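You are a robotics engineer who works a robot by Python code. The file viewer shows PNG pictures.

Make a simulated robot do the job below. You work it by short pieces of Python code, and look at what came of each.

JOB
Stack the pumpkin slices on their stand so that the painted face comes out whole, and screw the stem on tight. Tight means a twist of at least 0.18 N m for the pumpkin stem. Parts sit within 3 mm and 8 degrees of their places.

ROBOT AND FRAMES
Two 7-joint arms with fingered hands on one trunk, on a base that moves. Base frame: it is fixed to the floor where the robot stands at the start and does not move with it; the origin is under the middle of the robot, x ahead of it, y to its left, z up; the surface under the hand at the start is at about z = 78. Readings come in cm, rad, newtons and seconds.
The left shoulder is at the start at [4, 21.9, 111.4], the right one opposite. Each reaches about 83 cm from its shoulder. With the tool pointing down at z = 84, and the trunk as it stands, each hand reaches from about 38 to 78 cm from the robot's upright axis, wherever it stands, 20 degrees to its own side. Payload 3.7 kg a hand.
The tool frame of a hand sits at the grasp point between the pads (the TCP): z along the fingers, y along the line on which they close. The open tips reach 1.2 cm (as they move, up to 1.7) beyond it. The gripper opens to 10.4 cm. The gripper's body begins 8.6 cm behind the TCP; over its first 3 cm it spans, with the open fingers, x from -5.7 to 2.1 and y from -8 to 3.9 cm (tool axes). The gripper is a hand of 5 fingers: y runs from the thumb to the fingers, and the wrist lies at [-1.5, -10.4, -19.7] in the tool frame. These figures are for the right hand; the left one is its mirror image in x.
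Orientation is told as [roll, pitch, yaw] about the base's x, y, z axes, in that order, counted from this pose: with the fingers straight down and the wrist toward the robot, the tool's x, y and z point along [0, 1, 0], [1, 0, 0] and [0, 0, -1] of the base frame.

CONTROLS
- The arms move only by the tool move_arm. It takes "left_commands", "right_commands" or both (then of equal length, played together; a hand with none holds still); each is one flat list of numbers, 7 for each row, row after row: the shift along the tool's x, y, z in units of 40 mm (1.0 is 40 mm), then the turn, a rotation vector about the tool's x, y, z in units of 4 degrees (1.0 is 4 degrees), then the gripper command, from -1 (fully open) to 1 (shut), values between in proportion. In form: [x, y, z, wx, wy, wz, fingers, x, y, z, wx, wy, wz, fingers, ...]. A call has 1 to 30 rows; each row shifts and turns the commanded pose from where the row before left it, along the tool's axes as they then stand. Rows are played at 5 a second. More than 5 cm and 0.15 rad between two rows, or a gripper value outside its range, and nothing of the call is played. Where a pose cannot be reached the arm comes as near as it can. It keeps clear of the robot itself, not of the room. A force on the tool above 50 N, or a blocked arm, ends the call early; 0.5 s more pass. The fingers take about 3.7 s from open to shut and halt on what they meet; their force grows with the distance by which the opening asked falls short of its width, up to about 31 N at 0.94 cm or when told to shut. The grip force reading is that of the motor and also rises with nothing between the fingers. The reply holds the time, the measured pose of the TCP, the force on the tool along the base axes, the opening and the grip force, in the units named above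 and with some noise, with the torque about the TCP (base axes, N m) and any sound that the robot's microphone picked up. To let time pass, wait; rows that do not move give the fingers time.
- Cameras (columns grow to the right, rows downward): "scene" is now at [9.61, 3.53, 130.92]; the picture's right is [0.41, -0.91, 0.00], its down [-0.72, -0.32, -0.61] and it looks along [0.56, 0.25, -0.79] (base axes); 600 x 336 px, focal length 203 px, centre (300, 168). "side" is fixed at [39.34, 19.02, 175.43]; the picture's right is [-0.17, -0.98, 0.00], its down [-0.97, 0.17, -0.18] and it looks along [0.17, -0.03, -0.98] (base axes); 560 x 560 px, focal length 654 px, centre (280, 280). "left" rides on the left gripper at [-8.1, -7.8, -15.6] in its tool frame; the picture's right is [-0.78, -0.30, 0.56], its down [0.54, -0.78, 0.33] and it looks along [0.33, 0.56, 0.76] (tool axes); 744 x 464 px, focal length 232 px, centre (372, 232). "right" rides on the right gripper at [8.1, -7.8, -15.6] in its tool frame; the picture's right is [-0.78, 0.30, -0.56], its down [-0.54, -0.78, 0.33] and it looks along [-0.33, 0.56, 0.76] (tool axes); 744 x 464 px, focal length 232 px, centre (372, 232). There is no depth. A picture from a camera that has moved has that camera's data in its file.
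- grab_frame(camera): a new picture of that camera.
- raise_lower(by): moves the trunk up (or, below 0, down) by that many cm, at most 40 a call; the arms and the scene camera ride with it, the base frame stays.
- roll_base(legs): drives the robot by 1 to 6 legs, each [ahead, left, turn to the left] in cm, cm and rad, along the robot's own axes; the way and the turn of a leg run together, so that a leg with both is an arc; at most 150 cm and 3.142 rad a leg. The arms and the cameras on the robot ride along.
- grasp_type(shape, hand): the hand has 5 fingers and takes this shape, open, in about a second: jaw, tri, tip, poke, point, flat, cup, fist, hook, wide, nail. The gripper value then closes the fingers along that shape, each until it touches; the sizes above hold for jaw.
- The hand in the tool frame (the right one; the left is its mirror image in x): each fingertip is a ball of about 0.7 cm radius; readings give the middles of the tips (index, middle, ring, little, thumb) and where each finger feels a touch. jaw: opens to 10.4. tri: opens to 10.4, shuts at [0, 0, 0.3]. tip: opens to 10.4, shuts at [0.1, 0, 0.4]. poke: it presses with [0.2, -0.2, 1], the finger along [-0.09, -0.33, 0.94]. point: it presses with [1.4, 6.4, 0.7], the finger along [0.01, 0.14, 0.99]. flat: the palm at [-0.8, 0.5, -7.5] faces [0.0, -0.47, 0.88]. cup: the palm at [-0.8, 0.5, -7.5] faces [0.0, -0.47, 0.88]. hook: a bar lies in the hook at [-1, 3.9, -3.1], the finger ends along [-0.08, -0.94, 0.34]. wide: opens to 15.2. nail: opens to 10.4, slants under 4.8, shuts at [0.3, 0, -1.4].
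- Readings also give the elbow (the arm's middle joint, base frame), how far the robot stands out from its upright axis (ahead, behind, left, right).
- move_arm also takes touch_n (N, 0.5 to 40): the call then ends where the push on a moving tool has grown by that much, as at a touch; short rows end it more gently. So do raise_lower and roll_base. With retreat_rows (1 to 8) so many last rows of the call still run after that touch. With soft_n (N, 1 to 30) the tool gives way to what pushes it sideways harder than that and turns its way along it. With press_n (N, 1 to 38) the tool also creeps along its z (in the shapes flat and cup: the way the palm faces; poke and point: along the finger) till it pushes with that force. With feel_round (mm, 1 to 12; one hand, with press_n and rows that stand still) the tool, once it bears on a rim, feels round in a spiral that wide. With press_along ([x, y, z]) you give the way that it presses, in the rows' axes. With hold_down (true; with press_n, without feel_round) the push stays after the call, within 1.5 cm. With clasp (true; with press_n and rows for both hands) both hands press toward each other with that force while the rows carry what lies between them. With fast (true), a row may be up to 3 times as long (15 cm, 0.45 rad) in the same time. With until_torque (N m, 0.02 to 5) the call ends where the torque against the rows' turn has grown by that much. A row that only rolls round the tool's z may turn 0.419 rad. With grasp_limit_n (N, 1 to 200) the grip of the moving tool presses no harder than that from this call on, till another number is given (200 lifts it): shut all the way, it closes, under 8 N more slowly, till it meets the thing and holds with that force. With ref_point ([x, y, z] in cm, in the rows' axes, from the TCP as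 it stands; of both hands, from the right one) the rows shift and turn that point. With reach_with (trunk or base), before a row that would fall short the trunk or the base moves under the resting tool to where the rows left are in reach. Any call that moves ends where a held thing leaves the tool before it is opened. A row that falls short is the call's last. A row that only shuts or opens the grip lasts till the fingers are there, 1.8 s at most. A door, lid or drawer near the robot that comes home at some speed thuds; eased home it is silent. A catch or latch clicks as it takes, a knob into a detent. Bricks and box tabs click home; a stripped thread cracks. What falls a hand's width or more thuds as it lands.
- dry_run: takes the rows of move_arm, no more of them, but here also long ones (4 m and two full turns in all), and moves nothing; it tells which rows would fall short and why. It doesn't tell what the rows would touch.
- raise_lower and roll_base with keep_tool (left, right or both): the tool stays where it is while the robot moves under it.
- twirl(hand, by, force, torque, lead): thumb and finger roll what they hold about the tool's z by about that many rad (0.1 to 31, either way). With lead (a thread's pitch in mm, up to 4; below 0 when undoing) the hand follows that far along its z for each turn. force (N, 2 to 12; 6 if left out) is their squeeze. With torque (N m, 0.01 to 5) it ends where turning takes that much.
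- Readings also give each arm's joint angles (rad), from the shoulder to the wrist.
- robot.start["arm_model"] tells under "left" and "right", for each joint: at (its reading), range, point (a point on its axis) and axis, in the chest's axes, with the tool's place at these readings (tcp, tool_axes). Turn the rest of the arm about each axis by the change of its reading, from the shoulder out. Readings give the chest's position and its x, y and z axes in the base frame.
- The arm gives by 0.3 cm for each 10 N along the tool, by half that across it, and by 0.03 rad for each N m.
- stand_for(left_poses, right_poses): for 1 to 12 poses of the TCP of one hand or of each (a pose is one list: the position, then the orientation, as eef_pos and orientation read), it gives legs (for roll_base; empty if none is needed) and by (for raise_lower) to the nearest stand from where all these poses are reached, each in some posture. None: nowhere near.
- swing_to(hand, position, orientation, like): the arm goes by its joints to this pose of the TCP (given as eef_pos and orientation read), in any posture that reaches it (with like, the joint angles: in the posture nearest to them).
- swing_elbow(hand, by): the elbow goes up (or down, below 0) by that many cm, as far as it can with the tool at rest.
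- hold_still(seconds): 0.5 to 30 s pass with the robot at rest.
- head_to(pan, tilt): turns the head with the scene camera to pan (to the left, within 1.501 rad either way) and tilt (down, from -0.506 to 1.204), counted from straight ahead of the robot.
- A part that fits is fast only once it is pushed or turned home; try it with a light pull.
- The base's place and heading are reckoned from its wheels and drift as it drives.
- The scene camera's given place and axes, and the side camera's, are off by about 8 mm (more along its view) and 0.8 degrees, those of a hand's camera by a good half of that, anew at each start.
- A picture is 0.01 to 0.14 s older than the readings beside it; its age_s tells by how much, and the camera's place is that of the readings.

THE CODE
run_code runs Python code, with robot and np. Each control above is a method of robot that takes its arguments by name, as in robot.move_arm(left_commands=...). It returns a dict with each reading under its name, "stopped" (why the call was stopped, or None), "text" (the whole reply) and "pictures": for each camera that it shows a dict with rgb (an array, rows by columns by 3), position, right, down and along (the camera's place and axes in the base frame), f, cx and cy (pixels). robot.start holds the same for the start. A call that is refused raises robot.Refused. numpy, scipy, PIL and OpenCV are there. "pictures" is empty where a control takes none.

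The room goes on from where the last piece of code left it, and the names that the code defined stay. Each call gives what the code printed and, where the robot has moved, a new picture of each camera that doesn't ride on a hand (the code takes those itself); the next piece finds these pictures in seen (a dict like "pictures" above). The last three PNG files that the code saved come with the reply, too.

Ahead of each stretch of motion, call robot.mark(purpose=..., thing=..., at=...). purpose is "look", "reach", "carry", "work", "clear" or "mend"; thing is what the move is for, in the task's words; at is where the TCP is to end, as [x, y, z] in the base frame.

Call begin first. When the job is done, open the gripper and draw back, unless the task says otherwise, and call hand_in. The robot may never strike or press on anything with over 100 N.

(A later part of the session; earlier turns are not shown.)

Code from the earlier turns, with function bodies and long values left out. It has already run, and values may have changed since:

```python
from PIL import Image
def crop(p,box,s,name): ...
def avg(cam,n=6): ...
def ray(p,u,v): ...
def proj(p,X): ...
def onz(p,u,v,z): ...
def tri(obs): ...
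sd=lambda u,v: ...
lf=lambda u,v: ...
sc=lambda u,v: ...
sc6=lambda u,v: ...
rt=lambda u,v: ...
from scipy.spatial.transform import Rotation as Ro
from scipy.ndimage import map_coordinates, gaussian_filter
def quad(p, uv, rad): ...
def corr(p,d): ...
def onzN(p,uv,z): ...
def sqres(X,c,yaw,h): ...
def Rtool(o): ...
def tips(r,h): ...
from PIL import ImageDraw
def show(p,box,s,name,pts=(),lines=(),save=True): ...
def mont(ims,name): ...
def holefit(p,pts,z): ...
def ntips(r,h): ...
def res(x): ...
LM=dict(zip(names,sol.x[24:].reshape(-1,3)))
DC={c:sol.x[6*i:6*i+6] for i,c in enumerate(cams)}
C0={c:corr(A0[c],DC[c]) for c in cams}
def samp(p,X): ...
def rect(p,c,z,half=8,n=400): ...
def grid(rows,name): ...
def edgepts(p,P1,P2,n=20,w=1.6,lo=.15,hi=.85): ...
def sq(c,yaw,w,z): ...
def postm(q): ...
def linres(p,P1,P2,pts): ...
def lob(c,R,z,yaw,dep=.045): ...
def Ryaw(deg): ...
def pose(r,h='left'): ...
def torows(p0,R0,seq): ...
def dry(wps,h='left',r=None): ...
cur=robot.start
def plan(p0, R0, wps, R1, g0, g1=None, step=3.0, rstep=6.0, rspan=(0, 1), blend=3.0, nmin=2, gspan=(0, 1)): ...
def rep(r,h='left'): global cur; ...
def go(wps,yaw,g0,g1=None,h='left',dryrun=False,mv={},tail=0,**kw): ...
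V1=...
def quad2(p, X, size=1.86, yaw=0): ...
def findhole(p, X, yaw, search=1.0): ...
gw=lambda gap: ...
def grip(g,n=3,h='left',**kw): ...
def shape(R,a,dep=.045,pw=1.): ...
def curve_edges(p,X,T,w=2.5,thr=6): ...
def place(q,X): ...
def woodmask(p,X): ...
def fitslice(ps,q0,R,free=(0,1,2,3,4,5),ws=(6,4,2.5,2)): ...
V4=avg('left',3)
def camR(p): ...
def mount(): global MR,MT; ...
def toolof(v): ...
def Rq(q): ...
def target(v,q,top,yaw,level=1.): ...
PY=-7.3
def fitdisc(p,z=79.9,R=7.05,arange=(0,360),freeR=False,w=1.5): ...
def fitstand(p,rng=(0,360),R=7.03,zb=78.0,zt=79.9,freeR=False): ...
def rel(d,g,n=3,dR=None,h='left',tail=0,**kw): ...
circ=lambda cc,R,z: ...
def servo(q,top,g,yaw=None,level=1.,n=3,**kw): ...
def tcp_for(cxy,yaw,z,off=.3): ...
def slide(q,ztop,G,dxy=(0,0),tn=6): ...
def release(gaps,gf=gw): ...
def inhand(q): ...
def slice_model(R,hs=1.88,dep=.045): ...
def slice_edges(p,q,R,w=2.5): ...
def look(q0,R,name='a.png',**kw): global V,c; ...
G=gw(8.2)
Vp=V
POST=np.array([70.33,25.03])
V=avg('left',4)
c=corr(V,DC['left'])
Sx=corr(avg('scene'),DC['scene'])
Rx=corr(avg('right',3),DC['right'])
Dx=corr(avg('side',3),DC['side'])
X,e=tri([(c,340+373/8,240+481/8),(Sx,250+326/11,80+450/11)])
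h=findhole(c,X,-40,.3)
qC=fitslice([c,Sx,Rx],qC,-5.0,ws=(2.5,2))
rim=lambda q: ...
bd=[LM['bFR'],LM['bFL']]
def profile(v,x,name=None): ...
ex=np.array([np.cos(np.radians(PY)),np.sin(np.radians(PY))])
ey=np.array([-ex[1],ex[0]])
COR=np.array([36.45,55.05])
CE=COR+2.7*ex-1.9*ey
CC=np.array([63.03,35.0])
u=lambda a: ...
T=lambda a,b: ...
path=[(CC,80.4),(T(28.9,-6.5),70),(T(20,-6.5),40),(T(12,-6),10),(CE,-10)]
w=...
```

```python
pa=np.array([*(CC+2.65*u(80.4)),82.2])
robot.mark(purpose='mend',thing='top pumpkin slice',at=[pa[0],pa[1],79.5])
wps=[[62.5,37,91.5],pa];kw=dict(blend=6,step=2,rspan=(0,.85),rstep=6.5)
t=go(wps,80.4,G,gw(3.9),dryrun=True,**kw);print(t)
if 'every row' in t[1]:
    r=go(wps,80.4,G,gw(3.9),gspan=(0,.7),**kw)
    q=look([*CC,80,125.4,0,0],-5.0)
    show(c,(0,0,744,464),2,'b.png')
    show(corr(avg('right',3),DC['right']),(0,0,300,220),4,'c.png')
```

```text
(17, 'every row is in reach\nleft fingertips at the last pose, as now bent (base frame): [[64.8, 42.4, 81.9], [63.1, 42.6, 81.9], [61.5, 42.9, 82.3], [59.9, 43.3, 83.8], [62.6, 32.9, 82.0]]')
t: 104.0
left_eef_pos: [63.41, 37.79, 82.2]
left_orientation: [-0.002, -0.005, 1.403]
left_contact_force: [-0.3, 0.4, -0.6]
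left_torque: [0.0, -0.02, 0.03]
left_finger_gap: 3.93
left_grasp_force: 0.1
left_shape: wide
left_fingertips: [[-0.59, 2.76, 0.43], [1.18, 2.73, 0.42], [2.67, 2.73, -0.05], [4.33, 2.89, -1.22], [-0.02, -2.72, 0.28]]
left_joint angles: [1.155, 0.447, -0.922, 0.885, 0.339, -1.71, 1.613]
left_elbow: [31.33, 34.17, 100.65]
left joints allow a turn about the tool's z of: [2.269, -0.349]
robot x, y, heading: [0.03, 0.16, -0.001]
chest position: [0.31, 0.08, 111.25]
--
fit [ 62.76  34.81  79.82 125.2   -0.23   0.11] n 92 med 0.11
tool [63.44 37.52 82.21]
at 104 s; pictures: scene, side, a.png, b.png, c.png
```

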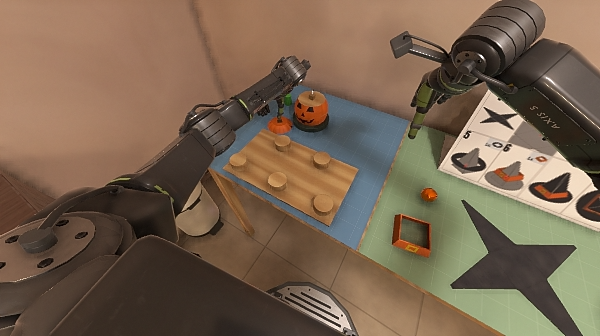

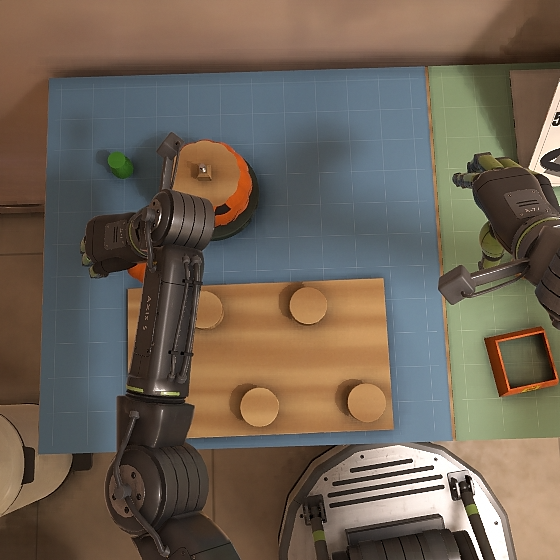

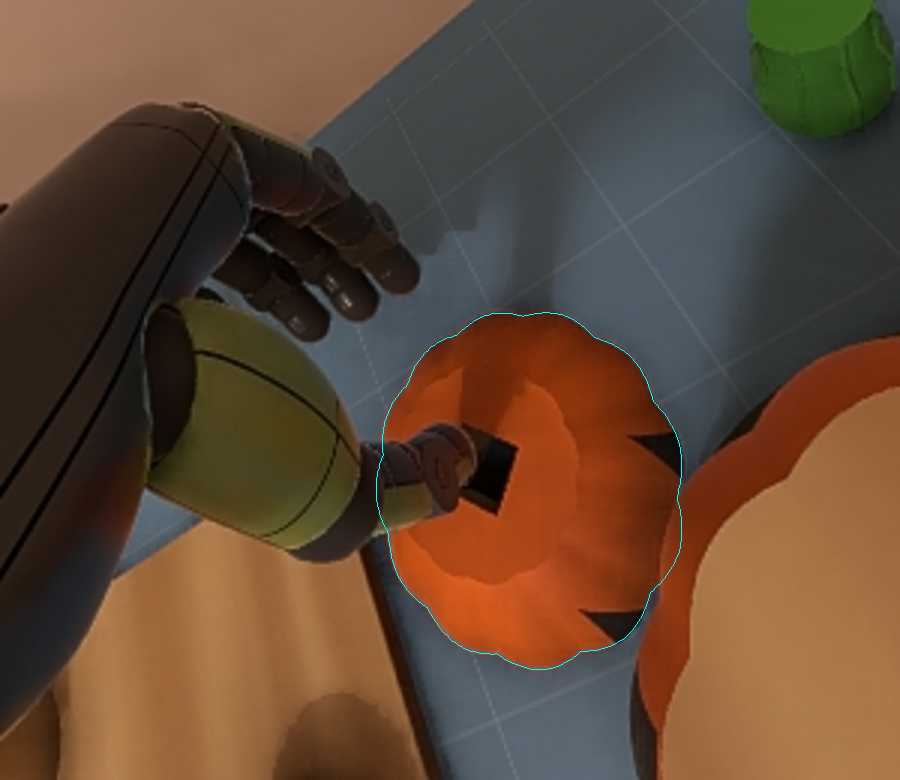

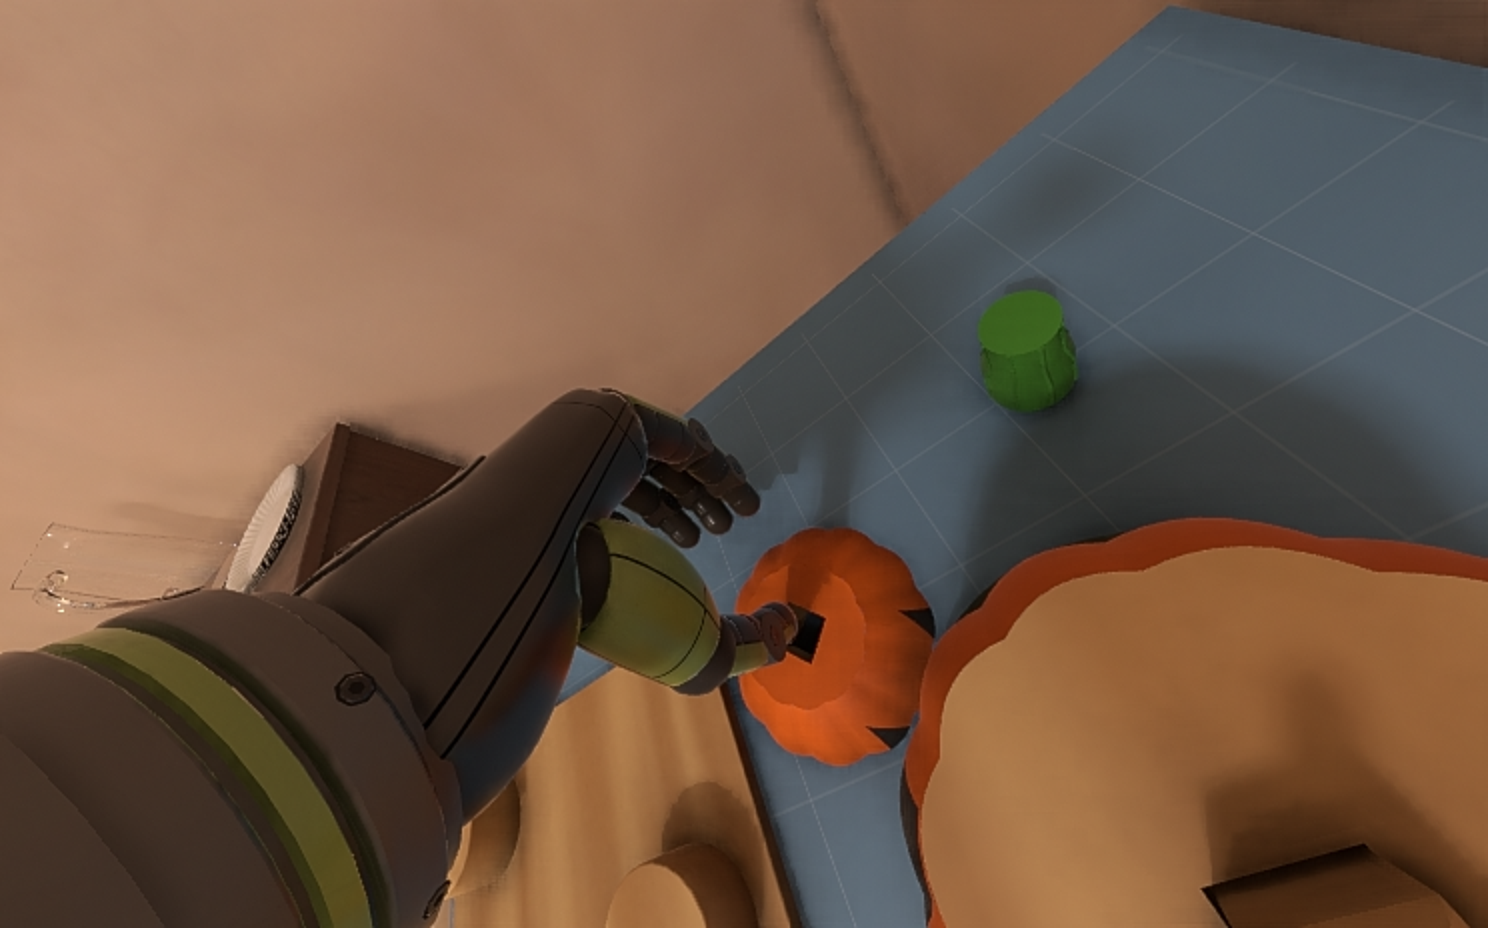

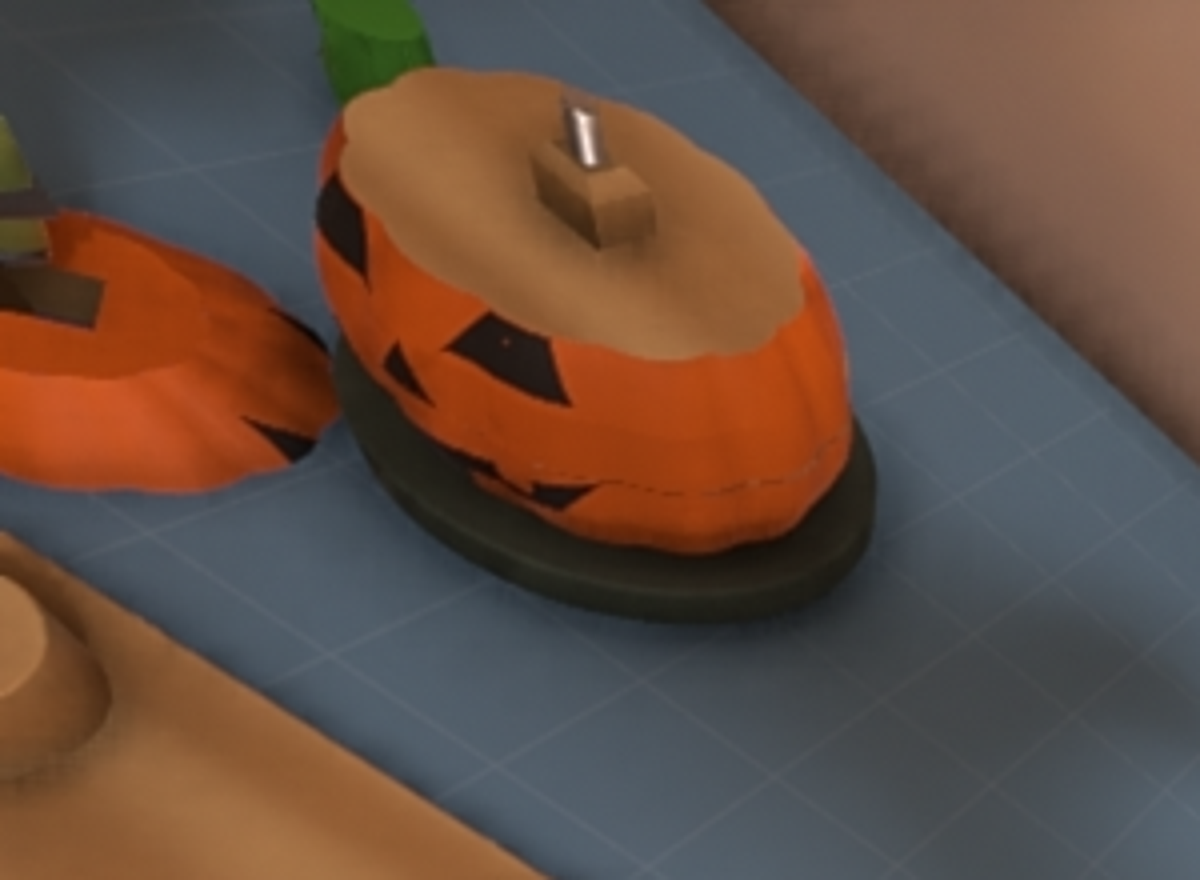

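```python
Vstem=V
r=rel(np.outer([.2,.45,.65,.8,.92,1],[-.02,0,-2.7]),gw(3.9),touch_n=3)
q=look(q,-5.0)
if r['stopped'] is None:
    G=gw(2.2)
    r=grip(G,4,grasp_limit_n=4)
    q=look(q,-5.0);print(inhand(q).round(2))
```

```text
t: 105.6
left_eef_pos: [63.43, 37.78, 79.65]
left_orientation: [-0.002, -0.005, 1.403]
left_contact_force: [-0.5, 0.4, -0.1]
left_torque: [0.02, 0.02, -0.01]
left_finger_gap: 3.94
left_grasp_force: 0.0
left_shape: wide
left_fingertips: [[-0.59, 2.76, 0.43], [1.18, 2.73, 0.42], [2.67, 2.73, -0.05], [4.33, 2.89, -1.22], [-0.02, -2.72, 0.28]]
left_joint angles: [1.122, 0.431, -0.922, 0.845, 0.325, -1.658, 1.628]
left_elbow: [30.93, 33.74, 99.57]
left joints allow a turn about the tool's z of: [2.269, -0.349]
robot x, y, heading: [0.03, 0.16, -0.001]
chest position: [0.31, 0.08, 111.25]
--
fit [ 62.73  35.01  79.89 125.15   0.16   0.09] n 91 med 0.17
tool [63.35 37.76 79.7 ]
t: 107.2
left_eef_pos: [63.37, 37.67, 79.77]
left_orientation: [-0.002, -0.008, 1.402]
left_contact_force: [-0.2, 0.7, 2.0]
left_mean force: [0.06, 0.04, 0.86]
left_torque: [0.06, 0.0, 0.0]
left_finger_gap: 2.36
left_grasp_force: 3.9
left_shape: wide
left_fingertips: [[-0.59, 1.78, 0.47], [1.06, 1.91, 0.42], [2.66, 1.37, -0.01], [4.2, 1.5, -1.12], [0.04, -2.07, 0.34]]
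left_touch: [[-0.5, 1.38, 0.74], [0.72, 1.67, 1.22], -, -, [-0.07, -1.69, 0.28]]
left_joint angles: [1.124, 0.429, -0.923, 0.845, 0.323, -1.658, 1.628]
left_elbow: [30.93, 33.74, 99.57]
left joints allow a turn about the tool's z of: [2.269, -0.349]
robot x, y, heading: [0.03, 0.16, -0.001]
chest position: [0.31, -0.01, 111.18]
--
fit [ 62.76  35.41  79.9  124.97   0.12  -0.13] n 90 med 0.11
tool [63.35 37.77 79.76]
[ 0.18 -2.43 -0.15 -0.02  0.28]
at 107 s; pictures: scene, side, a.png
```

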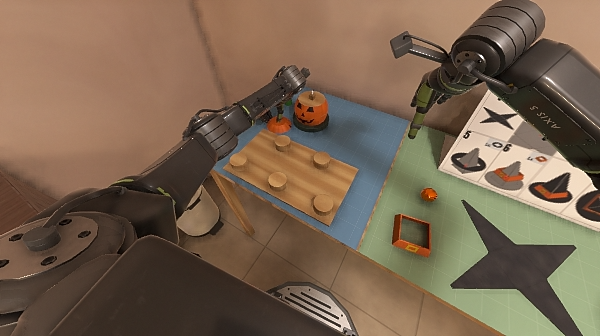

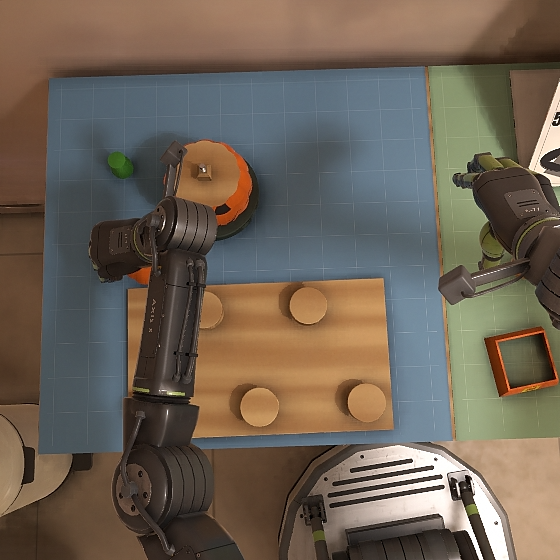

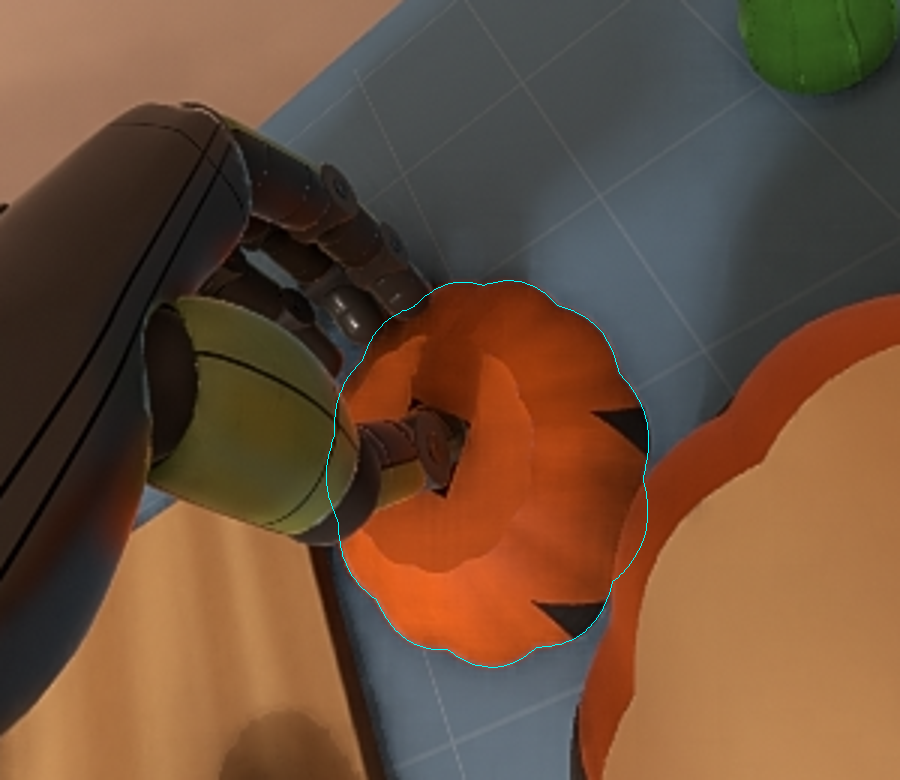

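```python
def slidecap(q,wps,dyaw,G,step=1.2,dz=0,blend=5,**mv):
    p,R=toolof(V);pm,Rm=pose(cur);c0=np.array([q[0],q[1],0]);off=p-np.array([q[0],q[1],p[2]])
    s=plan(c0,np.eye(3),[[*w,0] for w in wps],Ro.from_euler('z',dyaw,degrees=True).as_matrix(),G,step=step,rstep=4,blend=blend)
    seq=[(cc+Z@off+[0,0,p[2]+dz],Z@R,G) for cc,Z,_ in s]
    rows=torows(p,R,seq);t=robot.dry_run(left_commands=rows)['text'];print(len(seq),t[:60])
    assert 'every row' in t
    r=robot.move_arm(left_commands=rows,**mv);rep(r);return r
def lookyaw(xy,z,yaws,R=-5.0):
    # coarse search over heading, then fit
    global V,c
    V=avg('left',3);c=corr(V,DC['left']);im=c['rgb'].astype(float);m=((im[...,0]>1.7*im[...,1])&(im[...,0]>70)).astype(float)
    a=np.radians(np.arange(0,360,3.));best=None
    for y in yaws:
        for dx in np.arange(-.8,.81,.1):
            for dy in np.arange(-.8,.81,.1):
                qq=np.array([xy[0]+dx,xy[1]+dy,z,y,0,0]);v=0
                for rr,sg in ((4.88,1),(5.12,-1)):
                    uv=proj(c,place(qq,shape(rr,a)-[0,0,2]));v+=sg*map_coordinates(m,[uv[:,1]-.5,uv[:,0]-.5],order=1).mean()
                if best is None or v>best[0]:best=(v,qq)
    return look(best[1],R,ws=(3,2))
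r=slidecap(q,[T(28.9,-6.6),T(25.5,-6.5)],-25,G,dz=-.1,blend=3)
q=lookyaw(T(25.5,-6.5),79.9,np.arange(98,128,3))
print(inhand(q).round(2))
```

```text
12 every row is in reach
left fingertips at the last pose, as n
t: 109.9
left_eef_pos: [62.55, 47.23, 79.71]
left_orientation: [-0.004, -0.005, 0.963]
left_contact_force: [1.0, 0.4, 4.7]
left_torque: [0.05, -0.05, 0.01]
left_finger_gap: 2.37
left_grasp_force: 3.8
left_shape: wide
left_fingertips: [[-0.59, 1.78, 0.47], [1.06, 1.91, 0.42], [2.66, 1.37, -0.01], [4.2, 1.5, -1.12], [-0.11, -2.12, 0.29]]
left_touch: [[-0.54, 1.38, 0.68], [0.68, 1.76, 1.16], -, -, [-0.03, -1.7, 0.28]]
left_joint angles: [1.031, 0.731, -0.901, 1.023, 0.494, -1.316, 1.187]
left_elbow: [25.88, 42.01, 99.78]
left joints allow a turn about the tool's z of: [1.396, -0.698]
robot x, y, heading: [0.03, 0.16, -0.001]
chest position: [0.24, 0.01, 111.38]
--
fit [ 61.12  45.09  79.97 100.73  -0.17   0.29] n 110 med 0.12
tool [62.57 47.03 79.81]
[ 0.07 -2.42 -0.17 -0.35  0.49]
at 110 s; pictures: scene, side, a.png
```

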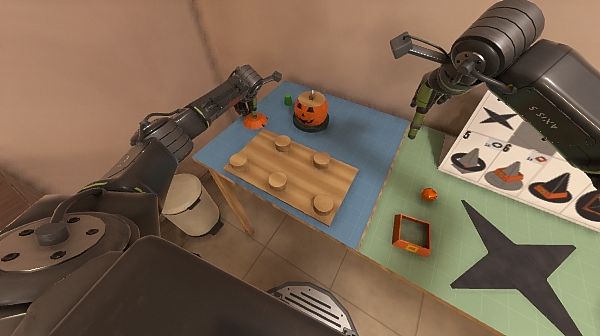

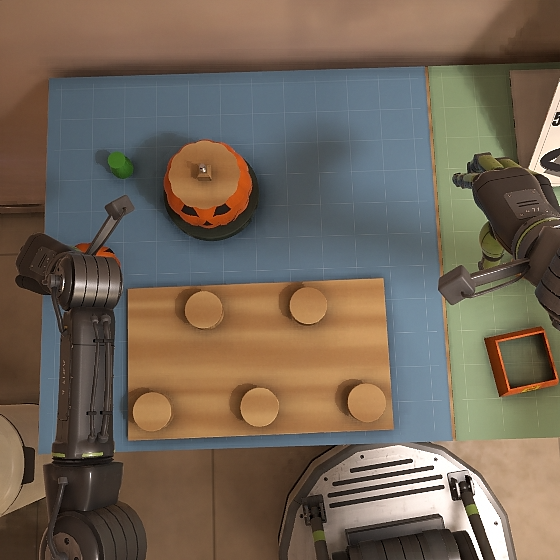

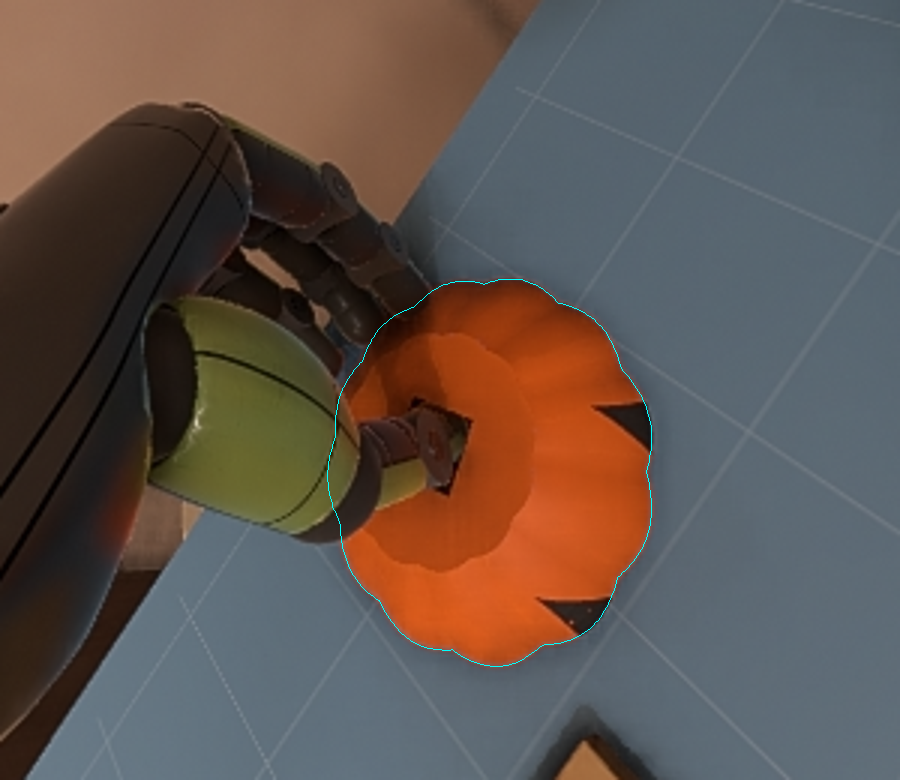

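```python
robot.mark(purpose='mend',thing='top pumpkin slice',at=[41.1,51.9,79.8])
r=slidecap(q,[T(6.5,-6.2)],-77.5,G,step=1.2)
q=lookyaw(T(6.5,-6.2),79.95,np.arange(18,46,3));print(inhand(q).round(2))
edges=[np.array([[*T(30,0),77.95],[*T(0,0),77.95],[*T(0,-30),77.95]])]
show(c,(200,120,600,464),3,'b.png',lines=edges)
Sx=corr(avg('scene',4),DC['scene']);show(Sx,(170,110,270,200),10,'c.png',lines=edges+[rim(q)])
```

```text
22 every row is in reach
left fingertips at the last pose, as n
t: 114.6
left_eef_pos: [44.31, 47.23, 79.64]
left_orientation: [-0.007, -0.016, -0.383]
left_contact_force: [1.1, -0.5, 5.6]
left_torque: [-0.02, -0.13, 0.0]
left_finger_gap: 2.48
left_grasp_force: 3.6
left_shape: wide
left_fingertips: [[-0.52, 1.9, 0.41], [1.1, 2.03, 0.43], [2.66, 1.37, -0.01], [4.2, 1.5, -1.12], [-0.02, -1.99, 0.27]]
left_touch: [[-0.53, 1.46, 0.61], [0.72, 1.77, 1.1], -, -, [0.01, -1.62, 0.26]]
left_joint angles: [0.51, 1.503, -0.836, 1.618, 1.791, -0.628, -0.463]
left_elbow: [6.81, 53.66, 108.85]
left joints allow a turn about the tool's z of: [2.443, -0.175]
robot x, y, heading: [0.03, 0.16, -0.001]
chest position: [0.14, 0.11, 111.27]
--
fit [41.94 48.12 79.81 22.88  0.   -0.48] n 133 med 0.19
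tool [44.1  47.14 79.61]
[ 0.1  -2.36 -0.23 -0.59  0.4 ]
at 115 s; pictures: scene, side, a.png, b.png, c.png
```

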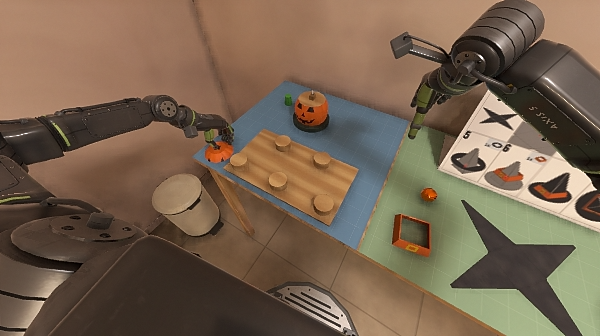

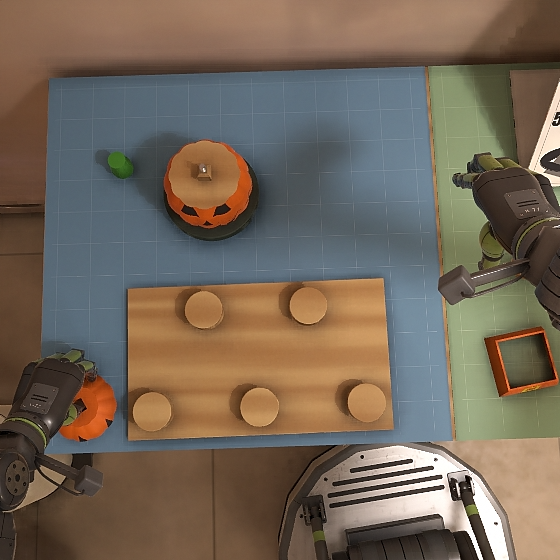

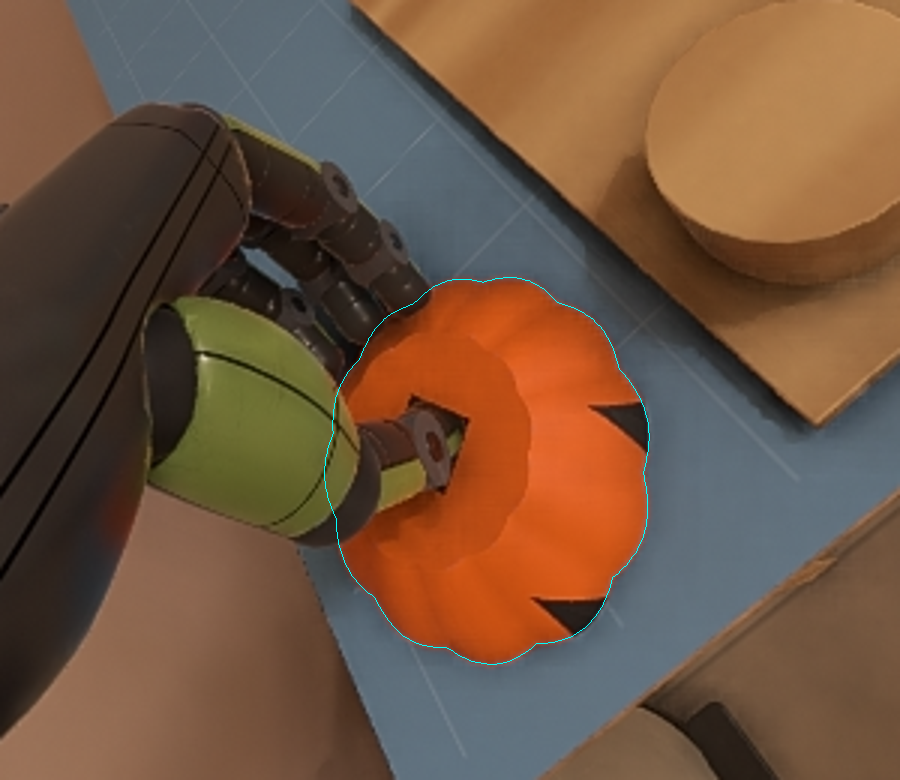

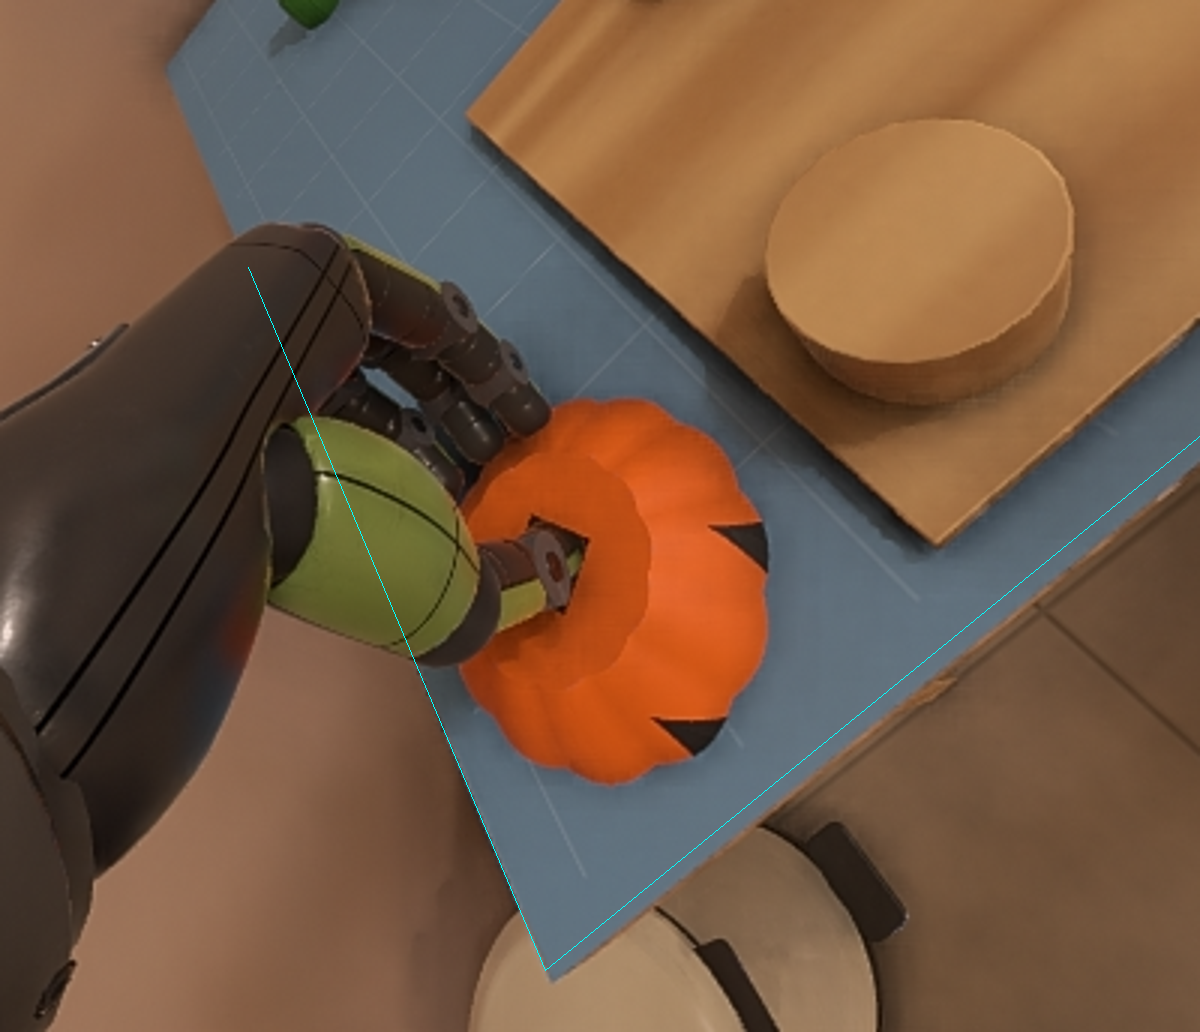

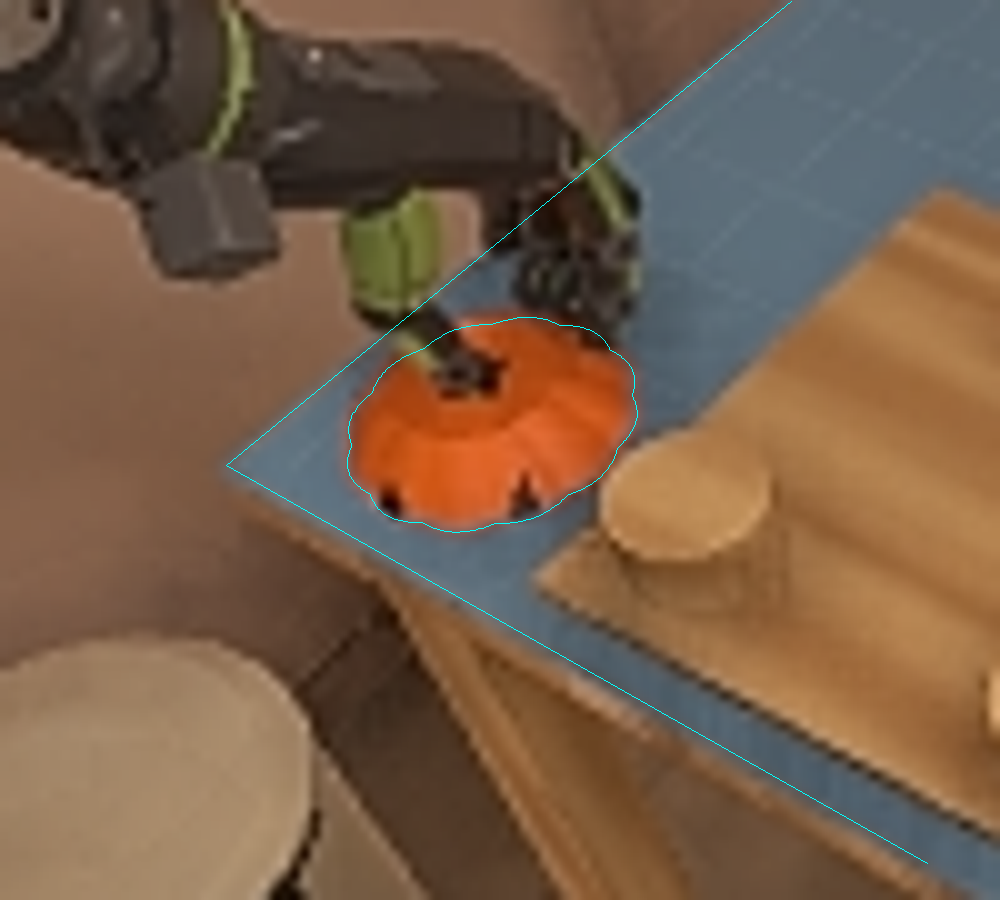

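```python
COR=onz(c,200+551/3,120+979/3,q[2]-2)[:2];print(COR)
CE=T(2.6,-2.0);print(CE)
r=slidecap(q,[CE],0,G,step=.9,dz=.05)
q=look([*CE,79.85,22.9,0,0],-5.0);print(inhand(q).round(2),(q[:2]-COR)@ex,(q[:2]-COR)@ey)
edges=[np.array([[*T(30,0),77.82],[*T(0,0),77.82],[*T(0,-30),77.82]])]
show(c,(200,120,600,464),3,'a.png',lines=edges+[rim(q)])
```

```text
[36.28043237 55.1411661 ]
[38.60522871 52.82700923]
9 every row is in reach
left fingertips at the last pose, as n
t: 116.9
left_eef_pos: [40.9, 51.76, 79.63]
left_orientation: [-0.006, -0.011, -0.382]
left_contact_force: [0.9, -1.1, 1.8]
left_torque: [-0.05, -0.06, -0.03]
left_finger_gap: 2.5
left_grasp_force: 3.8
left_shape: wide
left_fingertips: [[-0.52, 1.9, 0.41], [1.1, 2.03, 0.43], [2.66, 1.37, -0.01], [4.2, 1.5, -1.12], [-0.02, -1.99, 0.27]]
left_touch: [[-0.52, 1.51, 0.74], [0.65, 1.87, 1.12], -, -, [0.0, -1.58, 0.35]]
left_joint angles: [0.44, 1.623, -0.885, 1.562, 2.128, -0.576, -0.784]
left_elbow: [5.31, 53.91, 112.0]
left joints allow a turn about the tool's z of: [2.443, -0.175]
robot x, y, heading: [0.03, 0.16, -0.001]
chest position: [0.15, 0.14, 111.26]
--
fit [38.65 52.74 79.84 22.67  0.3  -0.  ] n 130 med 0.19
tool [40.8  51.75 79.64]
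[ 0.12 -2.36 -0.22 -0.54  0.66] 2.6533509255663814 -2.078869454329915
at 117 s; pictures: scene, side, a.png
```

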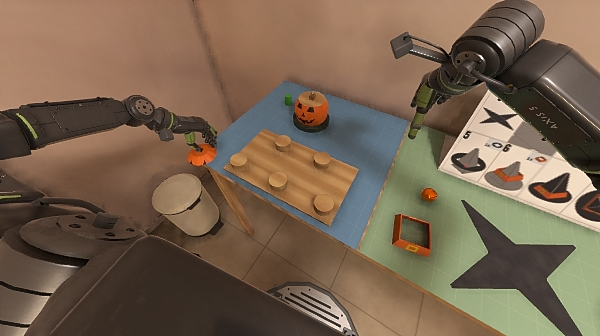

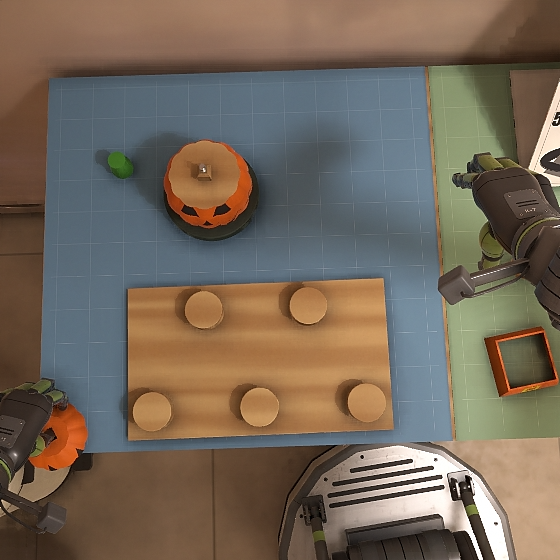

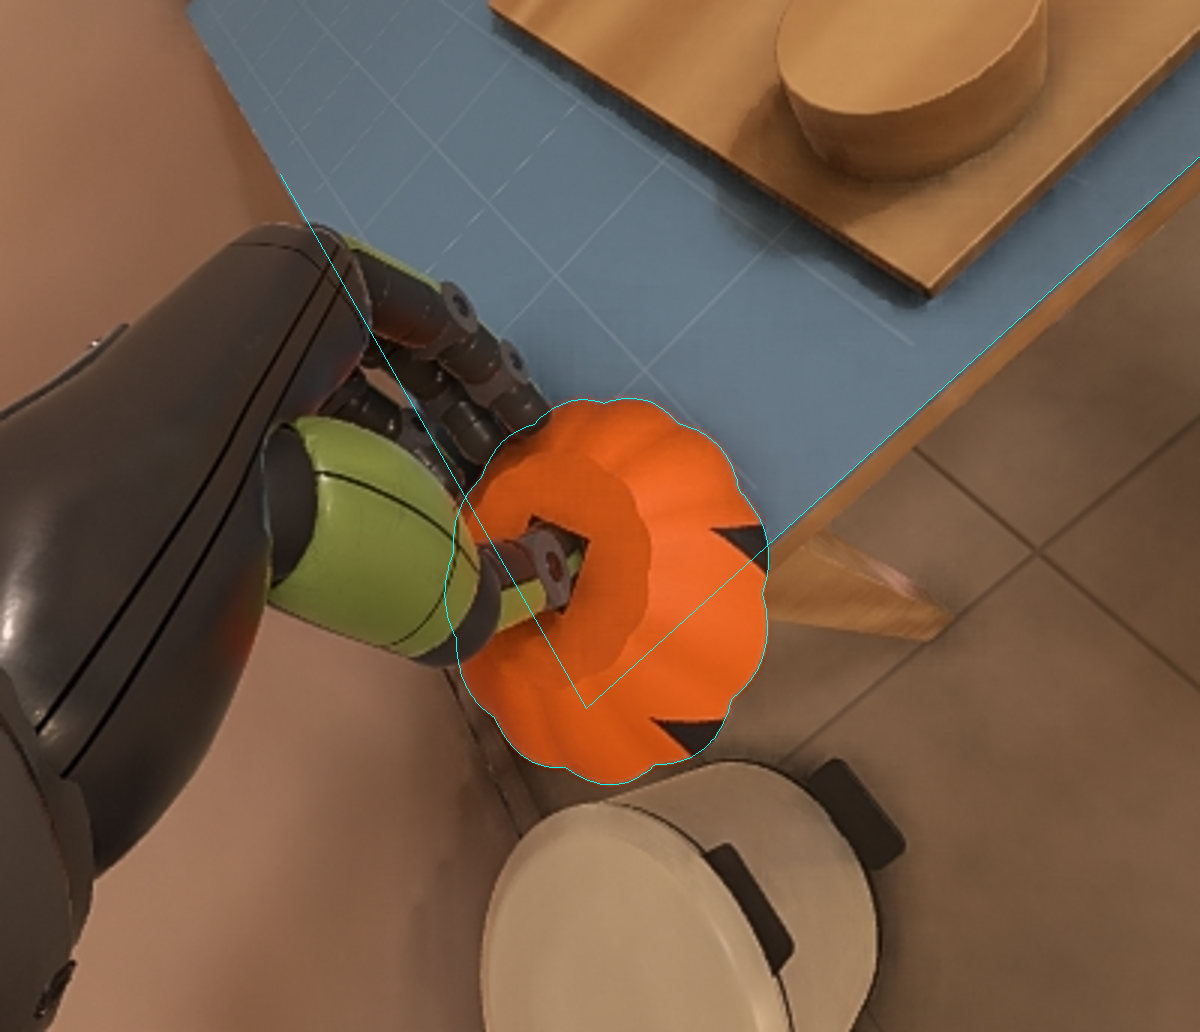

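```python
r=rel([[0,0,0],[0,0,.05],[0,0,.2],[0,0,.5],[-.05,.02,.9],[-.1,.04,1.4],[-.15,.06,2.0],[-.2,.08,2.4]],gw(3.2))
q=look(q,-5.0);print((q[:2]-COR)@ex,(q[:2]-COR)@ey)
yc=q[3]+15
Rg=Ryaw(yc)@Ro.from_euler('x',-4.5,degrees=True).as_matrix()
pa=tcp_for(q[:2],yc,81.3,.3)
if abs(q[2]-79.85)<.25 and max(abs(q[4:]))<1.5:
    robot.mark(purpose='mend',thing='top pumpkin slice',at=[pa[0],pa[1],77.1])
    wps=[[pa[0],pa[1],82.3],pa];kw=dict(rstep=6,blend=1)
    t=go(wps,Rg,gw(3.2),gw(11.4),dryrun=True,**kw);print(t)
    if 'every row' in t[1]:
        r=go(wps,Rg,gw(3.2),gw(11.4),gspan=(0,.9),**kw)
        q=look(q,-5.0);print((q[:2]-COR)@ex,(q[:2]-COR)@ey)
        show(c,(200,120,600,464),3,'a.png',lines=edges+[rim(q)])
```

```text
t: 119.4
left_eef_pos: [40.73, 52.11, 81.87]
left_orientation: [-0.005, -0.005, -0.383]
left_contact_force: [0.7, 0.3, 0.0]
left_torque: [-0.04, -0.01, -0.01]
left_finger_gap: 3.22
left_grasp_force: 0.1
left_shape: wide
left_fingertips: [[-0.59, 2.33, 0.34], [1.15, 2.34, 0.41], [2.65, 2.34, 0.03], [4.14, 2.42, -1.22], [0.02, -2.34, 0.28]]
left_joint angles: [0.456, 1.662, -0.864, 1.585, 2.128, -0.616, -0.756]
left_elbow: [4.86, 53.69, 113.31]
left joints allow a turn about the tool's z of: [2.443, -0.175]
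robot x, y, heading: [0.03, 0.16, -0.001]
chest position: [0.19, 0.15, 111.23]
--
fit [38.44 52.98 79.99 22.99  0.01  0.05] n 146 med 0.1
tool [40.48 52.11 81.98]
2.4173458193075303 -1.8691216459079683
(13, 'every row is in reach\nleft fingertips at the last pose, as now bent (base frame): [[40.8, 53.5, 81.0], [39.7, 54.9, 81.0], [38.8, 56.2, 81.4], [37.9, 57.4, 82.6], [36.7, 51.1, 80.8]]')
t: 122.2
left_eef_pos: [38.66, 52.54, 81.24]
left_orientation: [0.002, -0.076, 0.661]
left_contact_force: [0.1, -0.5, 0.3]
left_torque: [0.01, 0.0, 0.02]
left_finger_gap: 11.15
left_grasp_force: 0.0
left_shape: wide
left_fingertips: [[-0.53, 5.85, 0.2], [1.05, 6.43, 0.09], [2.67, 6.35, -0.24], [4.26, 6.12, -2.19], [-0.01, -6.42, -0.13]]
left_joint angles: [0.504, 1.719, -0.995, 2.014, 0.628, -0.855, 1.531]
left_elbow: [3.31, 53.66, 114.53]
left joints allow a turn about the tool's z of: [0.524, -2.094]
robot x, y, heading: [0.03, 0.16, -0.001]
chest position: [0.2, 0.17, 111.19]
--
fit [38.48 52.97 79.96 23.17  0.55  0.27] n 141 med 0.11
tool [38.66 52.51 81.35]
2.459838860508952 -1.8750586271749983
at 122 s; pictures: scene, side, a.png
```

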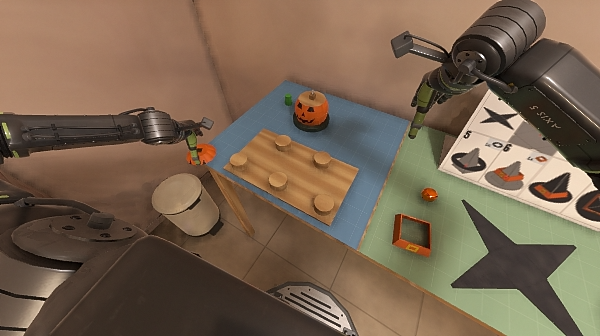

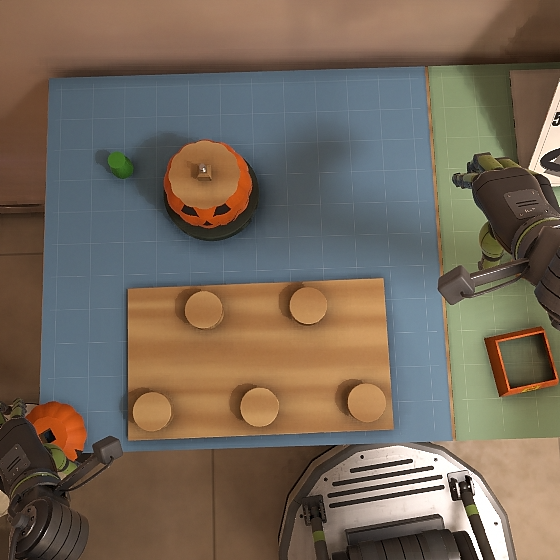

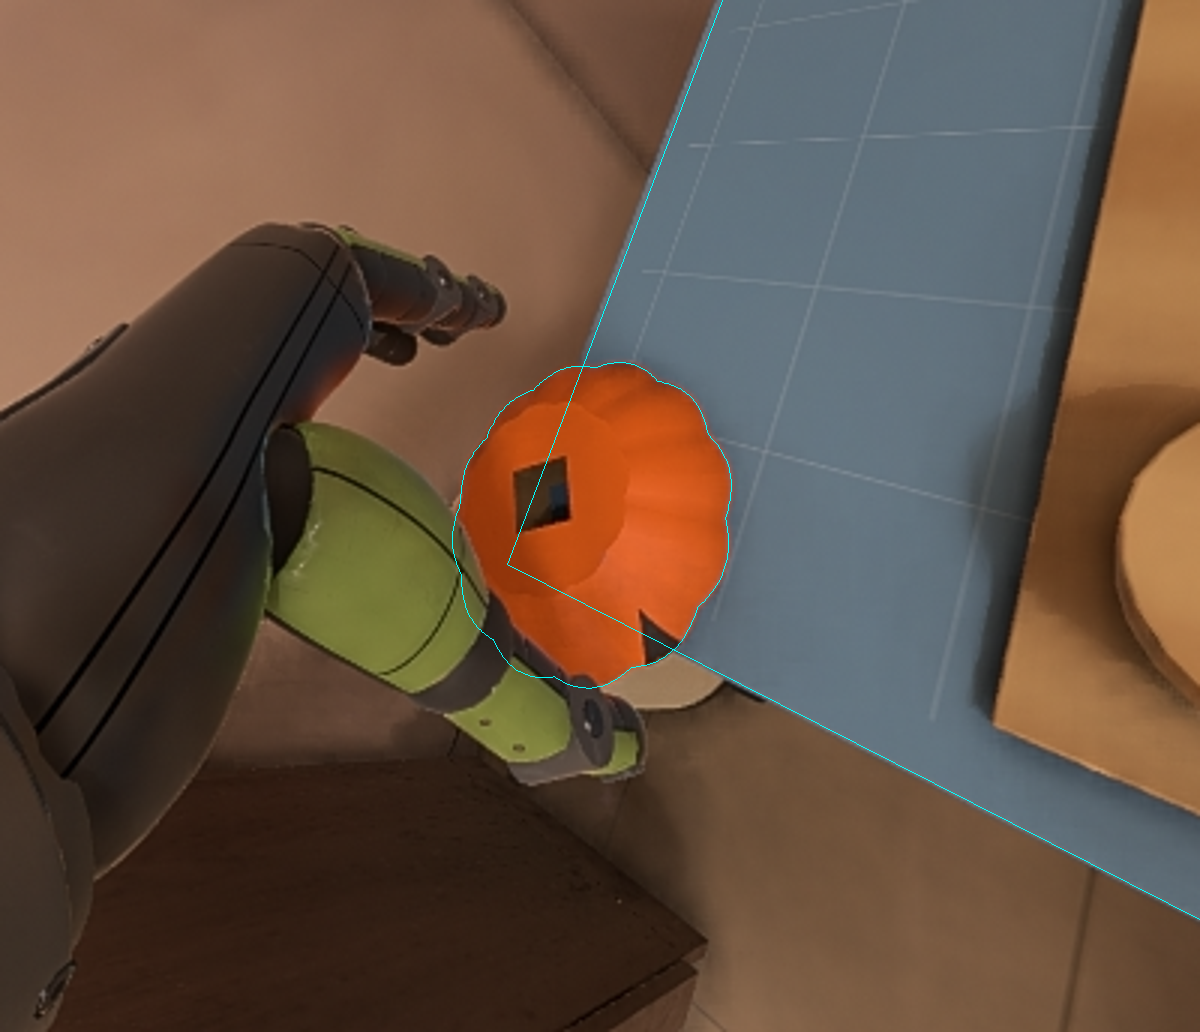

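```python
d=tcp_for(q[:2],yc,77.2,.3)-toolof(V)[0];print(d)
f=np.array([[.5,.05],[1,.15],[1,.33],[1,.55],[1,.75],[1,.9],[1,1]])
r=rel(np.c_[np.outer(f[:,0],d[:2]),f[:,1]*d[2]],gw(11.8))
q=look(q,-5.0);print(inhand(q).round(2))
```

```text
[ 0.00292475  0.22202332 -4.14698875]
t: 124.0
left_eef_pos: [38.53, 52.72, 77.08]
left_orientation: [0.003, -0.072, 0.66]
left_contact_force: [-0.5, 0.2, 0.2]
left_torque: [0.04, -0.01, 0.03]
left_finger_gap: 11.37
left_grasp_force: 0.0
left_shape: wide
left_fingertips: [[-0.6, 6.21, 0.13], [1.11, 6.59, 0.0], [2.7, 6.6, -0.43], [4.37, 6.33, -2.42], [-0.03, -6.54, -0.18]]
left_joint angles: [0.464, 1.644, -1.052, 1.95, 0.499, -0.815, 1.614]
left_elbow: [4.68, 53.83, 112.26]
left joints allow a turn about the tool's z of: [0.524, -2.094]
robot x, y, heading: [0.03, 0.16, -0.001]
chest position: [0.21, 0.17, 111.19]
--
fit [38.33 53.07 80.01 23.06  1.64 -0.  ] n 104 med 0.19
tool [38.43 52.85 77.09]
[ 0.24  0.27 -2.91 -1.18  3.22]
at 124 s; pictures: scene, side, a.png
```

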